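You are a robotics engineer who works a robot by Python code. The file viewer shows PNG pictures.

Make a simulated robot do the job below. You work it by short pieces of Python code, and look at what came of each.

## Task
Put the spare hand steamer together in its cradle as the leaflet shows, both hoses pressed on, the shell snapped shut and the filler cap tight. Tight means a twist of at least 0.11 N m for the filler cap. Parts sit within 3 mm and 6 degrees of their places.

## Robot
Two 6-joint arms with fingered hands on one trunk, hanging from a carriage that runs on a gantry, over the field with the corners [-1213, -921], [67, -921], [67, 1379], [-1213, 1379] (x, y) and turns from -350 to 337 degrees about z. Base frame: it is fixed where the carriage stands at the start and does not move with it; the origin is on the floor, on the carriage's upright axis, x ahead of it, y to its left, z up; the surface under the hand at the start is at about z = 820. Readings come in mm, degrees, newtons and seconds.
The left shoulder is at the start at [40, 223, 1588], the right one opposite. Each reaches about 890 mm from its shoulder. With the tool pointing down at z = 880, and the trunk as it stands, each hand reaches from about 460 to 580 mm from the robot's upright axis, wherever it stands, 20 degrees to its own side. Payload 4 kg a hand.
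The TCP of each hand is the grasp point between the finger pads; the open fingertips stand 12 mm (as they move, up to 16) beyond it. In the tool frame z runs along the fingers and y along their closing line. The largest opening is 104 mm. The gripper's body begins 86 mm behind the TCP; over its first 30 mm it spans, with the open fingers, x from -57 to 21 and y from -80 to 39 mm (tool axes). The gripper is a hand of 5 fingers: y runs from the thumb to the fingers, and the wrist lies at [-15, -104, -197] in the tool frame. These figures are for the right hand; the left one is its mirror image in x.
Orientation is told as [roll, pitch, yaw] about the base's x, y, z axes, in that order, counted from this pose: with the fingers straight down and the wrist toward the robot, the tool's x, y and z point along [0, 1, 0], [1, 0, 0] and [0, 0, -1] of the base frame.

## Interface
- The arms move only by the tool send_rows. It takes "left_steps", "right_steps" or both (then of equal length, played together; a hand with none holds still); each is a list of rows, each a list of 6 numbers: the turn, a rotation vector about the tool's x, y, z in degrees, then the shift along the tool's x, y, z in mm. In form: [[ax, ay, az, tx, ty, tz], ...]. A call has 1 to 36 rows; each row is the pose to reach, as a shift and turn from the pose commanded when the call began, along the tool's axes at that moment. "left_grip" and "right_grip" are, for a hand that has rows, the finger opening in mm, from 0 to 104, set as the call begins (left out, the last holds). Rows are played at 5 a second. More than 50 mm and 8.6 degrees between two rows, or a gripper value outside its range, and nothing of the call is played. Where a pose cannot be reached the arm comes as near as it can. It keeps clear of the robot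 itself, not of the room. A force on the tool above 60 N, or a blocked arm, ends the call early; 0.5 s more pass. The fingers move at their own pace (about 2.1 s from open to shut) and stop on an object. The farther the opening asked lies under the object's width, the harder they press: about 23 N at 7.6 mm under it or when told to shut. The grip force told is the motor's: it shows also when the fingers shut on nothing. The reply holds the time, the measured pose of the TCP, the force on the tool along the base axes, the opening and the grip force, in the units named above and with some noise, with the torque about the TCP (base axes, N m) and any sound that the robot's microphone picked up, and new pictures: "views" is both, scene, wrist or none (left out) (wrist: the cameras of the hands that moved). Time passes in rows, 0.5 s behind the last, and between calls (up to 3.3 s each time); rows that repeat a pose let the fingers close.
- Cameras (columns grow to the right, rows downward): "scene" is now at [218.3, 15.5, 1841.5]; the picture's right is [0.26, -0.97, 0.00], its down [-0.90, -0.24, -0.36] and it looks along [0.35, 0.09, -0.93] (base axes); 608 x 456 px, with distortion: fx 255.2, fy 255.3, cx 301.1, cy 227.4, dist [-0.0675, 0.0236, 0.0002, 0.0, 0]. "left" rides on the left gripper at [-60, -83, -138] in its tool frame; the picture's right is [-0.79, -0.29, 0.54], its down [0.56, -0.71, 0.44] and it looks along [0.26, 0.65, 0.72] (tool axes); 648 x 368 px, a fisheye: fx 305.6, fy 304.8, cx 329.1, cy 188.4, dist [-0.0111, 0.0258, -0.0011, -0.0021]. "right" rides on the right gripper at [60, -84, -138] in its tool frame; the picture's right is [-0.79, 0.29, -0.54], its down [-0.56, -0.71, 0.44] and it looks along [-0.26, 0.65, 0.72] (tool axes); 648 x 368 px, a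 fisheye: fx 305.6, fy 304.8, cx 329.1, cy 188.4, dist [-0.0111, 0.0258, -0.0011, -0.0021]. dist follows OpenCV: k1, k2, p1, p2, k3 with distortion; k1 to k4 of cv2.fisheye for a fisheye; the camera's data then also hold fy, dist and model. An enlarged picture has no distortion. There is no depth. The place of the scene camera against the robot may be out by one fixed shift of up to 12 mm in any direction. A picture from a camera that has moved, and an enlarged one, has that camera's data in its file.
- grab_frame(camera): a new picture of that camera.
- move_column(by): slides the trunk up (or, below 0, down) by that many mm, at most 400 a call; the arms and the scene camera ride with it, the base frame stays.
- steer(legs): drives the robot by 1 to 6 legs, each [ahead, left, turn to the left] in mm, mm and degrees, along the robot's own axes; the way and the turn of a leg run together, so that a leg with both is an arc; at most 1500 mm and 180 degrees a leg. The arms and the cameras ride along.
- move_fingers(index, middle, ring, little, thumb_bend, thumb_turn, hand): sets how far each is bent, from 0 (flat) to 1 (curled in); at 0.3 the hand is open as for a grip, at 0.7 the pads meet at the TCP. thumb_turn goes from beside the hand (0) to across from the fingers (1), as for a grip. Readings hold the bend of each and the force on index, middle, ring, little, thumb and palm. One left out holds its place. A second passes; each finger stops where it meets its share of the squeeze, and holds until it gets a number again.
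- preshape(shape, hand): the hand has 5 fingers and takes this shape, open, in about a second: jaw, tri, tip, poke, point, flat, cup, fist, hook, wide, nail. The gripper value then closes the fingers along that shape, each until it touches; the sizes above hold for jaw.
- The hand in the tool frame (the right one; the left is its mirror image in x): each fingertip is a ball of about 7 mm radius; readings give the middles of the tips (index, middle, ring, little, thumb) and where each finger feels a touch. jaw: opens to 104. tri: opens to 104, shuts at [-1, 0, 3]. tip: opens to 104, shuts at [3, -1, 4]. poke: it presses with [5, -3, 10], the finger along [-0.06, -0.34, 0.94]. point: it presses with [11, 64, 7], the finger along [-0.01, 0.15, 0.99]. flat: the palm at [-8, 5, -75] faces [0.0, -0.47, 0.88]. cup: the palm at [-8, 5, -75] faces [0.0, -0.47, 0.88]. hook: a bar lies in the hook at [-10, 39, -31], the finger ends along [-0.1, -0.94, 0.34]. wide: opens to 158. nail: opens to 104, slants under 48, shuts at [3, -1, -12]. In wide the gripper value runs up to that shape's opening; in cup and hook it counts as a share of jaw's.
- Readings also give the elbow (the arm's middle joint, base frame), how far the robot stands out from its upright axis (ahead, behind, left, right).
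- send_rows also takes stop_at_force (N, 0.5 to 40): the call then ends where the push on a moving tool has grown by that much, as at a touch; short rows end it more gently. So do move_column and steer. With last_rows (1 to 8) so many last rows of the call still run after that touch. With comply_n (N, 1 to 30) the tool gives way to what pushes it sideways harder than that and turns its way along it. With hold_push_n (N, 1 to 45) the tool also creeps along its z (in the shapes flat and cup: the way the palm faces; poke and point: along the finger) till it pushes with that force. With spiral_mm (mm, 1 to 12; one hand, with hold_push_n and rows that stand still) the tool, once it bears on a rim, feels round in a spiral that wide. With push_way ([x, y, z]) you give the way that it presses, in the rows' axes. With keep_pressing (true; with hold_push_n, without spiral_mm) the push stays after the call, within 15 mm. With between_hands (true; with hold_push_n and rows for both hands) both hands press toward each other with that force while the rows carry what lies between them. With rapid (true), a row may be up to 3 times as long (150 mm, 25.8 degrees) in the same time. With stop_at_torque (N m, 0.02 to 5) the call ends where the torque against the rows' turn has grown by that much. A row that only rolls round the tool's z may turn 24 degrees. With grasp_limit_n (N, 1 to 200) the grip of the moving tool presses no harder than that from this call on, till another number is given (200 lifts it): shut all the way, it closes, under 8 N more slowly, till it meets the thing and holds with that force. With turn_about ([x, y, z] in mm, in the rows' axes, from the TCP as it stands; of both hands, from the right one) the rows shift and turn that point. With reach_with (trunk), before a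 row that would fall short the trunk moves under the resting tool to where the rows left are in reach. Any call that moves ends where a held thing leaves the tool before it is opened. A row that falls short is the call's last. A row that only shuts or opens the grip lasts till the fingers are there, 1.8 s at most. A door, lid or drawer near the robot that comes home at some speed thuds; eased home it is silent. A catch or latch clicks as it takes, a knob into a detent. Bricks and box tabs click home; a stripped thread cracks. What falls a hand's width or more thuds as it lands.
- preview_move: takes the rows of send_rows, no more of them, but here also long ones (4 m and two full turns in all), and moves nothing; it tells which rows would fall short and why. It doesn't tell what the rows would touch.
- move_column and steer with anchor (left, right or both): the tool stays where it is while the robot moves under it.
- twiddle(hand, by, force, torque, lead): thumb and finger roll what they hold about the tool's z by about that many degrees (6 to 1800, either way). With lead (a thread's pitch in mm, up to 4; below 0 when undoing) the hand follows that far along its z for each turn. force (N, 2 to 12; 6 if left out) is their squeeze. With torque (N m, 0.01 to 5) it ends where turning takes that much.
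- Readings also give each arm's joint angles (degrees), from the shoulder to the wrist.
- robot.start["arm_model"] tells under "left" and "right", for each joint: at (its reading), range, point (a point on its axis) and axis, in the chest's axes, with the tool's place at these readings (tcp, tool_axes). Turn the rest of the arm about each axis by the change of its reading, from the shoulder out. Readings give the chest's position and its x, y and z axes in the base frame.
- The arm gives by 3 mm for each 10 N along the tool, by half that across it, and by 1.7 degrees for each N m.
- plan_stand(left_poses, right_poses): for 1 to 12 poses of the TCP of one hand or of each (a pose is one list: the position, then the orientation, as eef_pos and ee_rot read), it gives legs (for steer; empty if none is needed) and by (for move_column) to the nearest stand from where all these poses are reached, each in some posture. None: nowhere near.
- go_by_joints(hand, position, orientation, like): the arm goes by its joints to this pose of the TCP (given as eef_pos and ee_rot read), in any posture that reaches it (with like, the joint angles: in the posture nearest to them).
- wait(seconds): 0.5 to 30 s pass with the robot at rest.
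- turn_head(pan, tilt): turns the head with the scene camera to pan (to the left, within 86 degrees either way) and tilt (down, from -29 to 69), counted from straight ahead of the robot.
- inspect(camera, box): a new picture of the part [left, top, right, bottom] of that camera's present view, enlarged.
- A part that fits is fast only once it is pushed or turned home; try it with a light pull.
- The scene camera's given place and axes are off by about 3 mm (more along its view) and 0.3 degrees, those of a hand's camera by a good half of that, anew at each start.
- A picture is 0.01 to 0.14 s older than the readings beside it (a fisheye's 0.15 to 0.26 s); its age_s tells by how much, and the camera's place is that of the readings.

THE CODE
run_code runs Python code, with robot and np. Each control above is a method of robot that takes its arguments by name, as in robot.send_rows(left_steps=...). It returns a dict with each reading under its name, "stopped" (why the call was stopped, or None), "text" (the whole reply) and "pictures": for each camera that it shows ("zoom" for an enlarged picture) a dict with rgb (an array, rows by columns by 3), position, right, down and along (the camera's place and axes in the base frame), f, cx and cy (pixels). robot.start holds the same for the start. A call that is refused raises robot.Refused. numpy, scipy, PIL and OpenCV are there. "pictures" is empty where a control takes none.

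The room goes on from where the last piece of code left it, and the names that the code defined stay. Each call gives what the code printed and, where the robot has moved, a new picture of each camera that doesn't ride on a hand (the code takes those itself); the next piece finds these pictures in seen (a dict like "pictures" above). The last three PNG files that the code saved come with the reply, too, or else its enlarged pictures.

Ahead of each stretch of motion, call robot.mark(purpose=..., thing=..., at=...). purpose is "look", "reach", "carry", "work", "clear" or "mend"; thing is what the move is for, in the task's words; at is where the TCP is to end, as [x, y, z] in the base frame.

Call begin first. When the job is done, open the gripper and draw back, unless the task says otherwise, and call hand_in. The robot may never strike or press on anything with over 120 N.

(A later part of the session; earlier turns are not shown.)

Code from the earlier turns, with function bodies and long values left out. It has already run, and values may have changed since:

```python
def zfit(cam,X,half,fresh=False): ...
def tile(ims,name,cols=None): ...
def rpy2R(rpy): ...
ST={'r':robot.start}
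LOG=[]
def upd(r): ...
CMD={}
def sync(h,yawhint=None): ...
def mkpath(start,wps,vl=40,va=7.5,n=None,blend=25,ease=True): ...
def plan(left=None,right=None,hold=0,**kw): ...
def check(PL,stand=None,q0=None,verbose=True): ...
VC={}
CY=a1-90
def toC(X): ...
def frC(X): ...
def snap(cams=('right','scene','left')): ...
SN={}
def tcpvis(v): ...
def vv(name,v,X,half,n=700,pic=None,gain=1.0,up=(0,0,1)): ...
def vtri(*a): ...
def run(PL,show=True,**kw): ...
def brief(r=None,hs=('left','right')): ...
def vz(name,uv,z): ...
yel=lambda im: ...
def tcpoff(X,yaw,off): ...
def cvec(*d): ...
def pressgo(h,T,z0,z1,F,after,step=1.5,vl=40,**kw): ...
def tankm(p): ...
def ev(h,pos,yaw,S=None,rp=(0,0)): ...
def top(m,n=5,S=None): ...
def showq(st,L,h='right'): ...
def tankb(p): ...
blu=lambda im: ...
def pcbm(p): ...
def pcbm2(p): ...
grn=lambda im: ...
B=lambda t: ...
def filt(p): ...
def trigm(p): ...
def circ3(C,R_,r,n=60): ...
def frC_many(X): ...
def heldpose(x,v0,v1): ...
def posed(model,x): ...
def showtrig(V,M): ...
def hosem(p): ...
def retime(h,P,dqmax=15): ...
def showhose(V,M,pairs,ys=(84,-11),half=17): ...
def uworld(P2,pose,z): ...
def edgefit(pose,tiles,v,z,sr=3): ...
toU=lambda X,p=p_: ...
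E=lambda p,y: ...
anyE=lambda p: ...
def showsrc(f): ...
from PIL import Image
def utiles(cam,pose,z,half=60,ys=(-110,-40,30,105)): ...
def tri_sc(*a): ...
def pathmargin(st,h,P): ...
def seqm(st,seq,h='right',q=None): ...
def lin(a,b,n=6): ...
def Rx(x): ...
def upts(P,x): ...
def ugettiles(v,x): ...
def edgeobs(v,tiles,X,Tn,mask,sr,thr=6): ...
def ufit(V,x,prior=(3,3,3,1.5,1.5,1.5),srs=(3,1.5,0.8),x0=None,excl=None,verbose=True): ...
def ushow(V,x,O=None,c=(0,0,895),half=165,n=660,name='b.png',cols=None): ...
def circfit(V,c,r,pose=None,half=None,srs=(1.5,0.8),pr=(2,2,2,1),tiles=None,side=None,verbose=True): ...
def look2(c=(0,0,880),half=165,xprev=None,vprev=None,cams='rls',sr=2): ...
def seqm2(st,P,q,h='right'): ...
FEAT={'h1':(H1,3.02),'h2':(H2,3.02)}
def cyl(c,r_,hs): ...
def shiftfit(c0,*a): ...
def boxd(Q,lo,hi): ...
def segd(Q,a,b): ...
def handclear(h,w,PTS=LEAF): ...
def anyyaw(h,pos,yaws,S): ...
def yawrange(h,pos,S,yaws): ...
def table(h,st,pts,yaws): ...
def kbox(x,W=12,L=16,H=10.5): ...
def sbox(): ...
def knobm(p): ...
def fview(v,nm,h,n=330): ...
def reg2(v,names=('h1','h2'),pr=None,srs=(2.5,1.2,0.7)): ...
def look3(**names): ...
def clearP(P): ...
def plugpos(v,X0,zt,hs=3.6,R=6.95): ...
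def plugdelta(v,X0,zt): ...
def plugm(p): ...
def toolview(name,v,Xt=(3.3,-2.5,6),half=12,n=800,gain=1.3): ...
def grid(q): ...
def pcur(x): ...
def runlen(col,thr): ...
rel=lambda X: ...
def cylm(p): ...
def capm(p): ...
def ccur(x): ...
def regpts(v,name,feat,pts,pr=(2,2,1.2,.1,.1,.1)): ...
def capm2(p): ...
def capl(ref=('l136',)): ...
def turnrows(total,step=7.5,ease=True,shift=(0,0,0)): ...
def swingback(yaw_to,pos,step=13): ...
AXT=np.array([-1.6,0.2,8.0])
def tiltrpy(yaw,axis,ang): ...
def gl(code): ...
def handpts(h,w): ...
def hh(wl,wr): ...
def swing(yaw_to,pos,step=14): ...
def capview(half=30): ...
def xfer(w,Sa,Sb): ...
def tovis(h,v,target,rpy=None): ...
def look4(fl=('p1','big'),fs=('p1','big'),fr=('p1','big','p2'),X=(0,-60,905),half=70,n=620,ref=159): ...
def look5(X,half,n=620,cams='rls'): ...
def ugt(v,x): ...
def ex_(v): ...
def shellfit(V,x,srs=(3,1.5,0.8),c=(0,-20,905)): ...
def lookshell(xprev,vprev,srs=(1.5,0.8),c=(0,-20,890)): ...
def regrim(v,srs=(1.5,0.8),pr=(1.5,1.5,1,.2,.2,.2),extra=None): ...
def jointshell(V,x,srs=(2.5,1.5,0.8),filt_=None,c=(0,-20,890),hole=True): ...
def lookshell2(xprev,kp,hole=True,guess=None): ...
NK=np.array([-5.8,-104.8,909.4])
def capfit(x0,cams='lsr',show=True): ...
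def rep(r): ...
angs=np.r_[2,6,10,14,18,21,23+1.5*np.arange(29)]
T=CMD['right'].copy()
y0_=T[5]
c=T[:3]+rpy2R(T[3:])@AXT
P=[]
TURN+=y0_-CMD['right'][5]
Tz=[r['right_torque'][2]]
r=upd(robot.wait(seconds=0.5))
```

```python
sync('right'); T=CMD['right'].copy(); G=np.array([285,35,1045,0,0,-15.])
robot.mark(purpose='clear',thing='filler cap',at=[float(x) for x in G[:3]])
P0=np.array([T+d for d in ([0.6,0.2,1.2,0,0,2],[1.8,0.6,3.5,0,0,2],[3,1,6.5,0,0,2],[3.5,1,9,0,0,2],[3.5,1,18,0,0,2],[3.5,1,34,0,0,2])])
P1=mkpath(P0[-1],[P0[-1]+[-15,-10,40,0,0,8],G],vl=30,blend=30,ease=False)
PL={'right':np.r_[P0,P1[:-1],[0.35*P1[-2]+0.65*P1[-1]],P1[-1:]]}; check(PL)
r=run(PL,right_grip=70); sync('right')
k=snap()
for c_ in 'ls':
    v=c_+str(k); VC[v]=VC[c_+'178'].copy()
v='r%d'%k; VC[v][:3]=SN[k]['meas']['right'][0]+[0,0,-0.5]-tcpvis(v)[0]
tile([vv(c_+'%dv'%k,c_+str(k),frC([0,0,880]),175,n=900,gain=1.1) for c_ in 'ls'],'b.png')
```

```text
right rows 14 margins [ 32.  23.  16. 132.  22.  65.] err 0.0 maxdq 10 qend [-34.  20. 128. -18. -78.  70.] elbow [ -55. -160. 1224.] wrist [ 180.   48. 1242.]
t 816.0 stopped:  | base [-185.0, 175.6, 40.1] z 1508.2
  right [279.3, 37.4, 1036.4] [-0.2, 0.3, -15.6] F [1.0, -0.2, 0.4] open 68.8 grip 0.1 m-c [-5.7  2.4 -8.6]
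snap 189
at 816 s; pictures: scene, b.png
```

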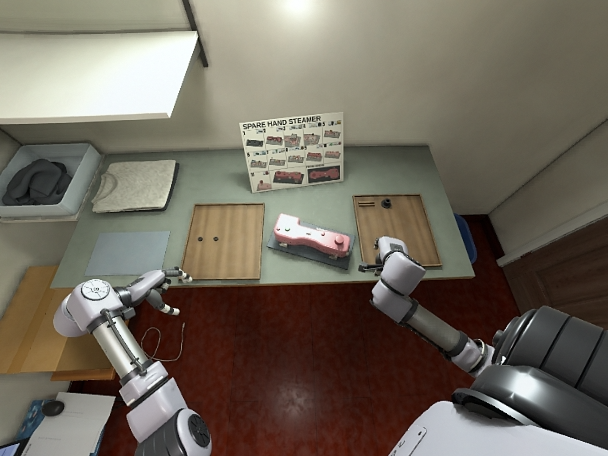

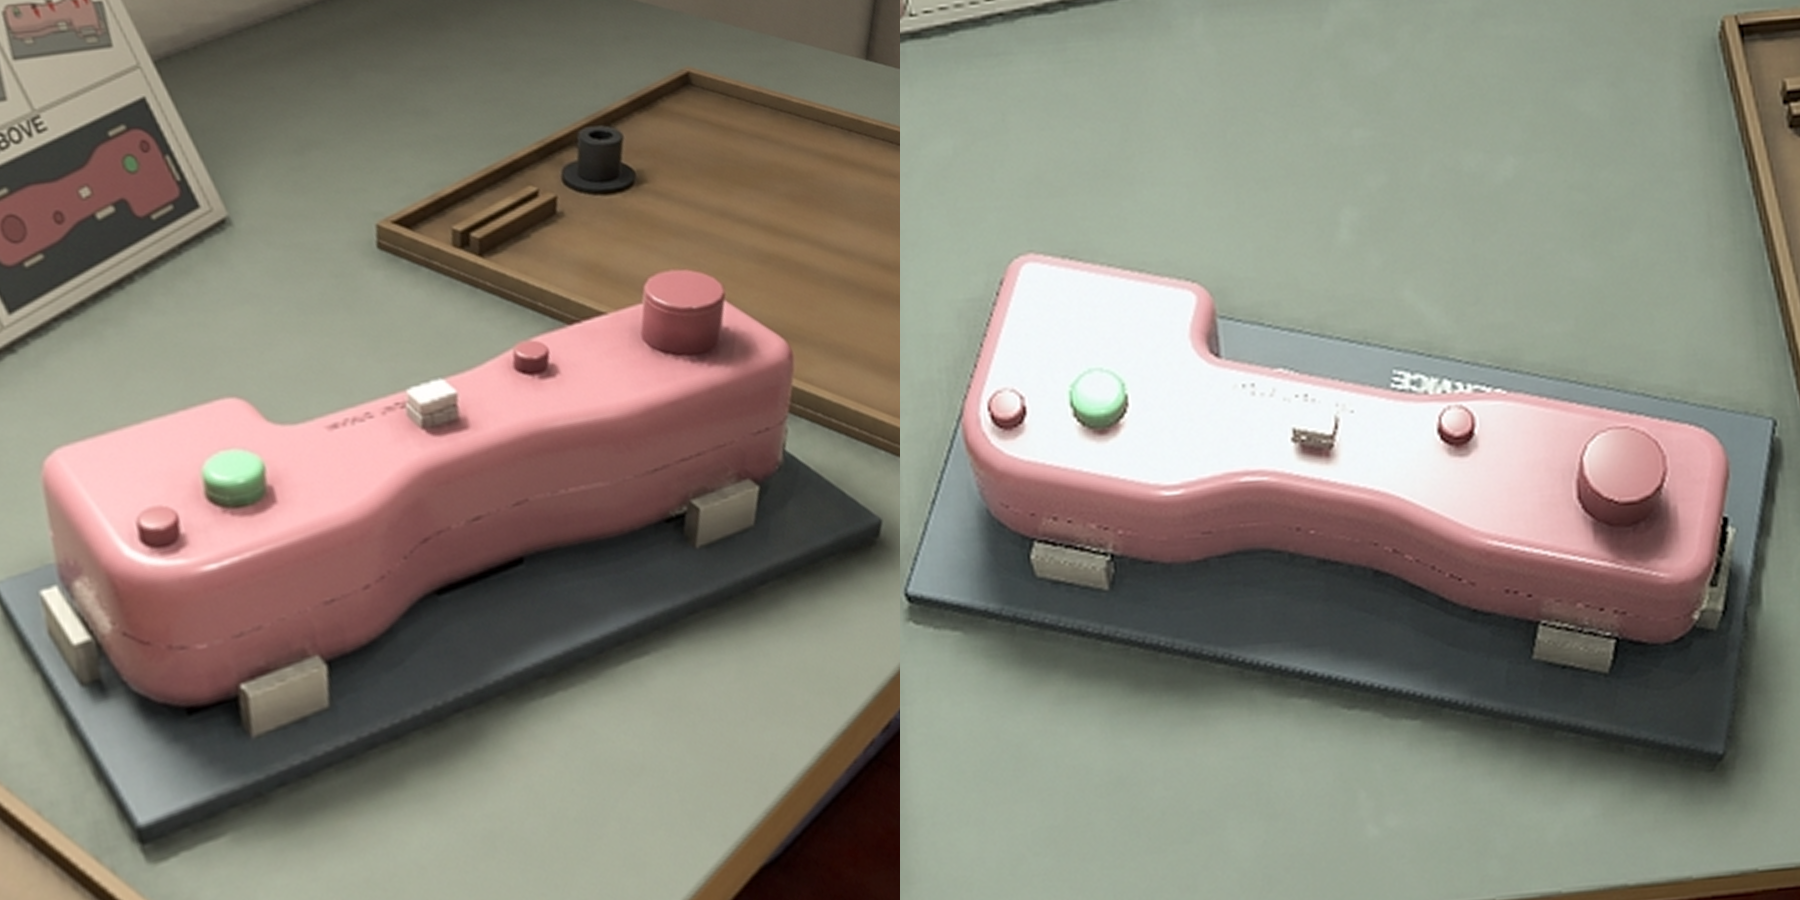

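```python
for c_ in 'ls': reg2(c_+'189',['p1','p2','gc'],srs=(2.5,1.2,0.7))
X=frC(FEAT['p1'][0]); G=np.r_[X[:2]-(rpy2R((0,0,CY))@[5.2,2.6,0])[:2]+[1.0,-1.0],929,0,0,CY]
robot.mark(purpose='mend',thing='plug',at=[float(x) for x in G[:3]-[0,0,9]])
PL=plan(right=[G+[-20,-16,45,0,0,0],G+[0,0,12,0,0,0],G],vl=30,blend=14); check(PL); print(PL['right'][:,:3].round(0)[-5:])
r=run(PL,right_grip=0,grasp_limit_n=12); print(r['right_fingertips'])
k=snap()
for c_ in 'ls': VC[c_+str(k)]=VC[c_+'189'].copy()
v='r%d'%k; VC[v][:3]=SN[k]['meas']['right'][0]+[0,0,-0.5]-tcpvis(v)[0]
tile([vv(c_+'%dv'%k,c_+str(k),frC(FEAT['p1'][0]+[0,0,14]),26,n=560,gain=1.15) for c_ in 'lsr'],'b.png')
```

```text
l189 [-1.26  3.44  0.25 -0.    0.12  0.14] ['p1 18/18', 'p2 19/19', 'gc 17/17']
s189 [-0.04 -0.05  0.7  -0.08 -0.03  0.2 ] ['p1 18/18', 'p2 19/19', 'gc 17/18']
right rows 11 margins [ 34.  24.  19. 135.  37. 103.] err 0.0 maxdq 8 qend [  6.   6.  75. -29. -63.  68.] elbow [  59.   50. 1171.] wrist [ 332.  198. 1126.]
[[394. 143. 984.]
 [413. 161. 974.]
 [427. 173. 954.]
 [435. 179. 938.]
 [435. 179. 929.]]
t 818.6 stopped:  | base [-185.0, 175.6, 40.1] z 1508.2
  right [435.8, 176.9, 925.9] [-0.2, -0.1, -18.4] F [1.0, 0.5, 0.1] open 2.3 grip 0.0 m-c [ 0.4 -2.3 -3.1]
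[[5.3, 7.7, 4.4], [-10.1, 3.8, 4.3], [-26.4, -7.5, -55.8], [-41.6, -9.2, -62.0], [0.4, -11.7, 3.6]]
snap 190
at 819 s; pictures: scene, b.png
```

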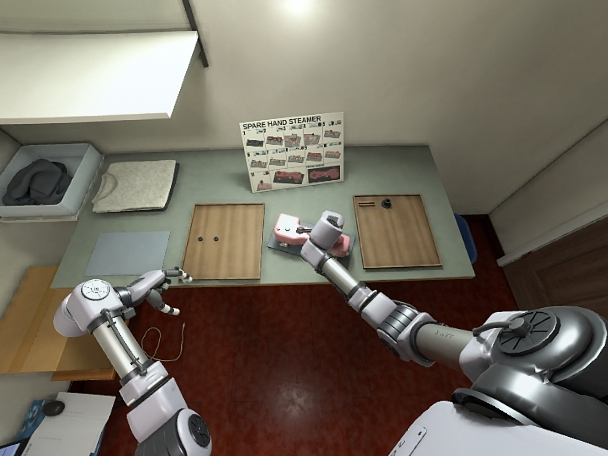

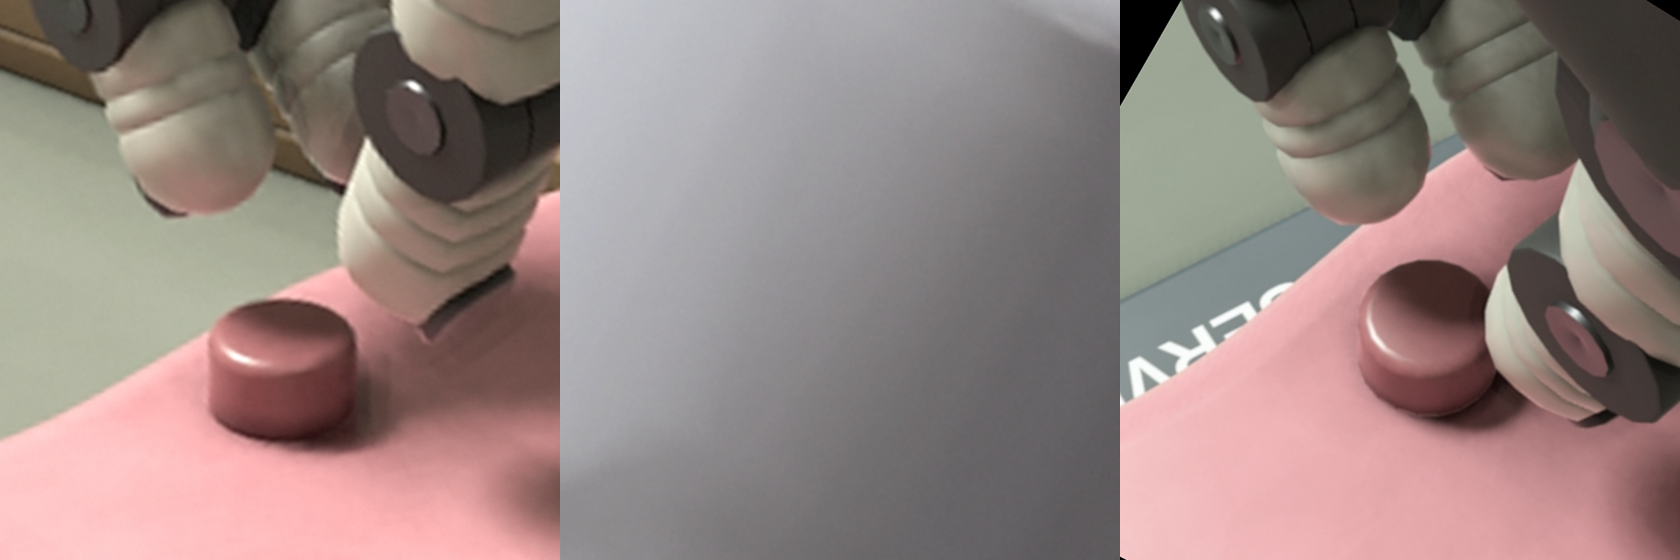

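```python
reg2('r190',['p1'],srs=(2.5,1.2,0.7)); q=vv('r190v','r190',frC(FEAT['p1'][0]+[0,0,14]),26,n=560,gain=1.15)
p,R=tcpvis('r190'); print('tcp',toC(p).round(1),'index by readings',toC(p+R@np.array(ST['r']['right_fingertips'][0])).round(1))
print('plug top',vtri(('l190v',(283,335)),), ) if False else None
Xi=vz('l190v',(205,140),922.0); print('index from the left camera',Xi, 'plug',FEAT['p1'][0])
```

```text
r190 no features
tcp [  6.3 -48.1 925.4] index by readings [ 14.  -42.8 921. ]
index from the left camera [ 21.41 -42.08 922.  ] plug [  6.5  -40.25 900.55]
at 819 s; pictures: 3806_zoom.png, 3807_zoom.png
```

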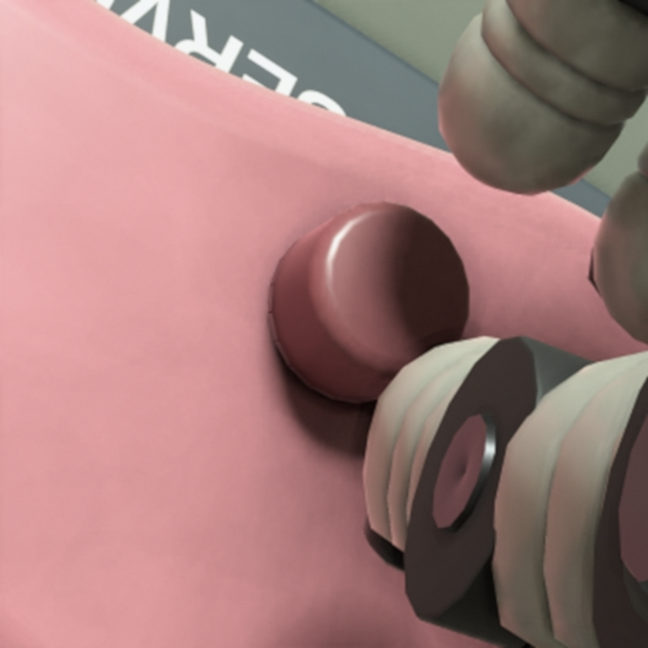

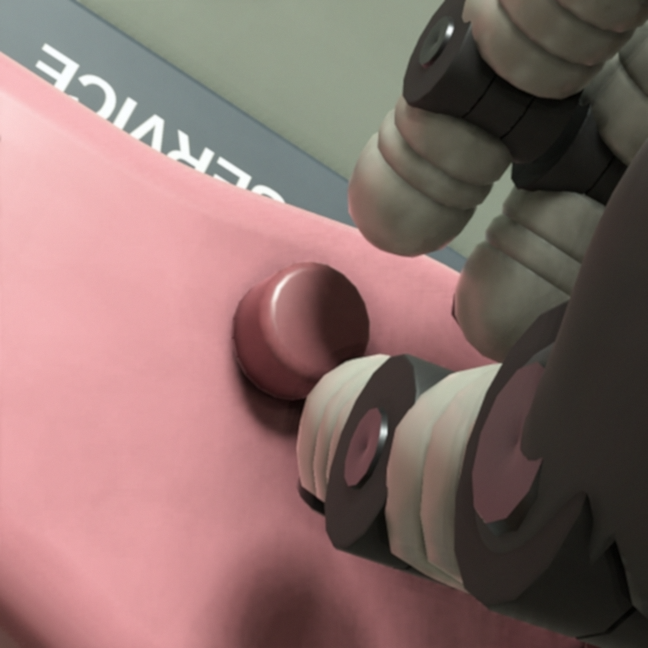

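```python
T=CMD['right'].copy(); T[:3]+=cvec(-3.2,2.2,0)
P=[T-[0,0,d,0,0,0] for d in (0.5,1.5,3,4.5,6,7.5,9,10.5,12,13.5,15)]; P.append(P[-1]+[0,0,6,0,0,0])
r=run({'right':np.array(P)},stop_at_force=13,last_rows=1); print(r['right_fingertips'])
k=snap()
for c_ in 'ls': VC[c_+str(k)]=VC[c_+'189'].copy()
v='r%d'%k; VC[v][:3]=SN[k]['meas']['right'][0]+[0,0,-0.5]-tcpvis(v)[0]
tile([vv(c_+'%dv'%k,c_+str(k),frC(FEAT['p1'][0]+[0,0,14]),26,n=560,gain=1.15) for c_ in 'lr'],'b.png')
```

```text
t 821.9 stopped:  | base [-185.0, 175.6, 40.1] z 1508.1
  right [432.8, 182.0, 927.4] [-0.1, -0.1, -18.5] F [0.5, 0.1, 0.0] open 0.0 grip 12.0 m-c [0. 0. 0.]
  + a touch in row 11; it went on from row 12 
[[6.1, 3.2, 3.6], [-10.0, 1.1, 2.9], [-27.0, -5.2, -65.4], [-43.4, -7.6, -70.9], [-0.7, -4.9, 2.1]]
snap 191
at 822 s; pictures: scene, b.png
```

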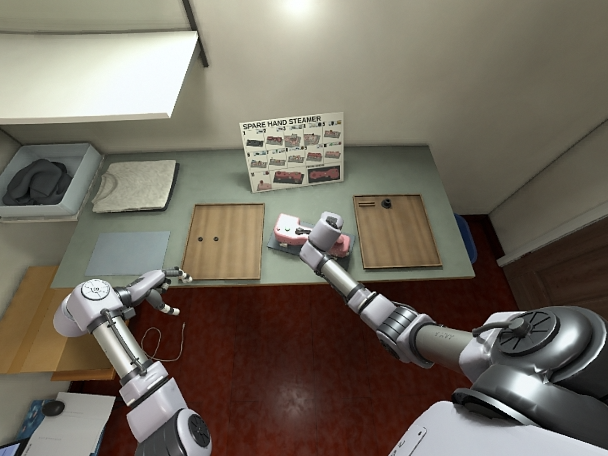

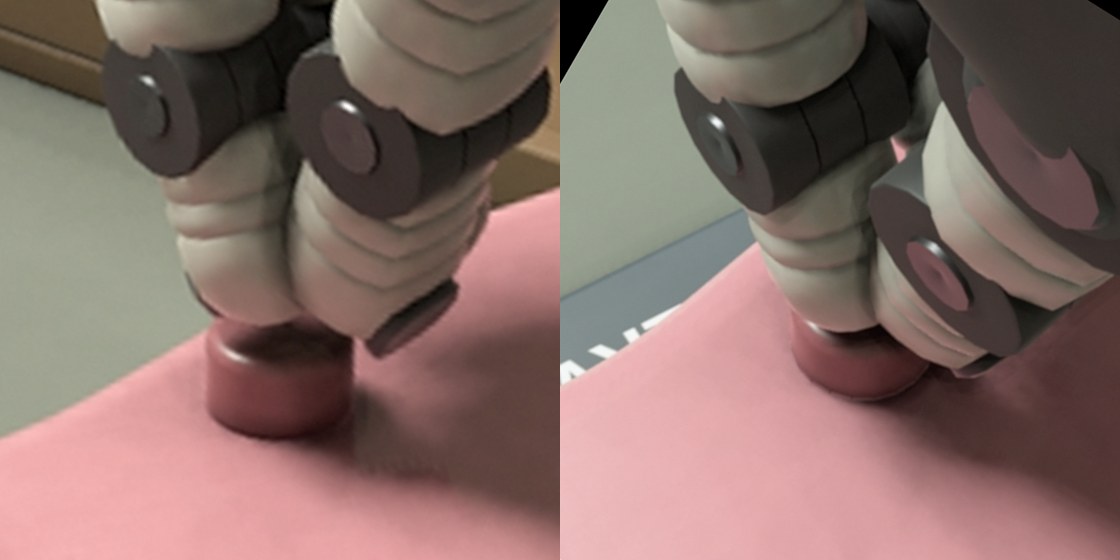

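```python
T=CMD['right'].copy(); G=np.array([285,35,1040,0,0,-15.])
robot.mark(purpose='clear',thing='hand steamer',at=[float(x) for x in G[:3]])
PL=plan(right=[T+[-4,-3,50,0,0,0],G],vl=32,blend=24,hold=1); check(PL); r=run(PL,right_grip=70)
k=snap()
for c_ in 'ls': VC[c_+str(k)]=VC[c_+'189'].copy()
v='r%d'%k; VC[v][:3]=SN[k]['meas']['right'][0]+[0,0,-0.5]-tcpvis(v)[0]
tile([vv(c_+'%dv'%k,c_+str(k),frC([0,0,880]),175,n=640,gain=1.1) for c_ in 'lsr'],'b.png')
z=zfit('scene',np.array([770,270,930.]),260); Image.fromarray(z['rgb']).resize((1216,908)).save('a.png')
print([(x.get('time_s'),x['heard']) for x in LOG if x.get('heard') and x.get('time_s',0)>600]); brief()
```

```text
right rows 12 margins [ 32.  23.  17. 135.  37. 101.] err 0.0 maxdq 7 qend [-34.  20. 127. -18. -78.  71.] elbow [ -56. -160. 1224.] wrist [ 180.   48. 1237.]
t 824.6 stopped:  | base [-185.0, 175.6, 40.1] z 1508.2
  right [286.3, 35.3, 1039.1] [0.2, 0.0, -15.1] F [0.5, -0.1, 0.2] open 70.1 grip 0.0 m-c [ 1.3  0.3 -0.9]
snap 192
[(602.9, 'pop'), (619.4, 'pop'), (628.8, 'snap'), (703.0, 'pop'), (717.2, 'snap'), (736.7, 'snap')]
t 824.6 stopped:  | base [-185.0, 175.6, 40.1] z 1508.2
  left [182.1, 600.0, 1072.6] [-28.3, 4.0, -8.0] F [0.2, -0.1, 0.3] open 74.4 grip 0.0 m-c [ 0.6 -0.1 -0.8]
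  right [286.3, 35.3, 1039.1] [0.2, 0.0, -15.1] F [0.5, -0.1, 0.2] open 70.1 grip 0.0 m-c [ 1.3  0.3 -0.9]
at 825 s; pictures: scene, b.png, a.png
```

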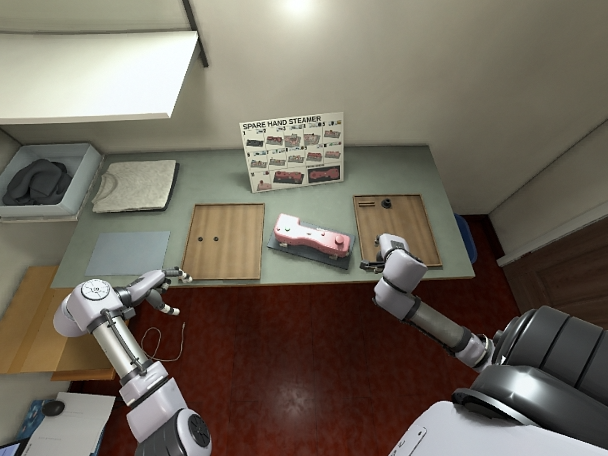

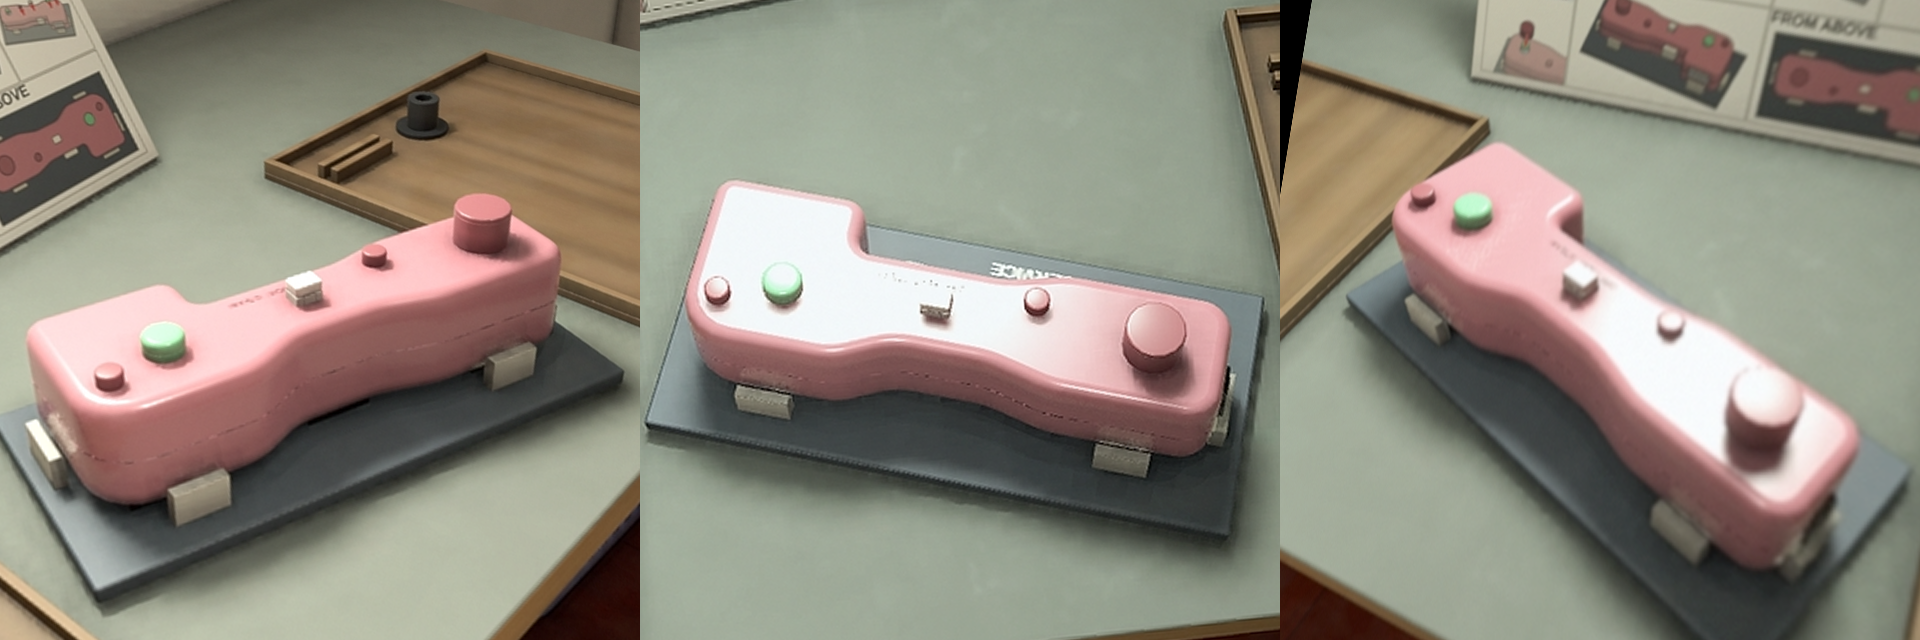

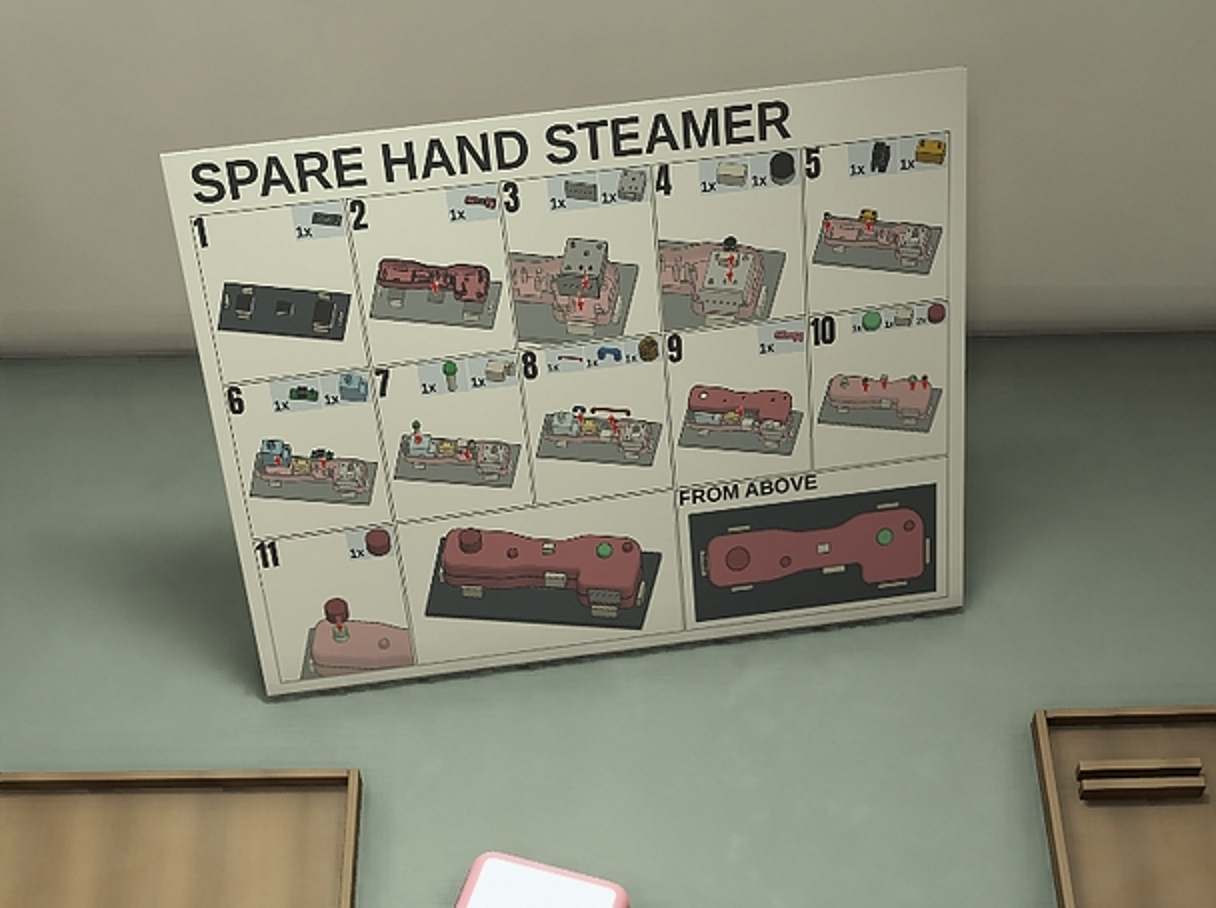

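Request:
hand_in()

```text
Handed in.
```

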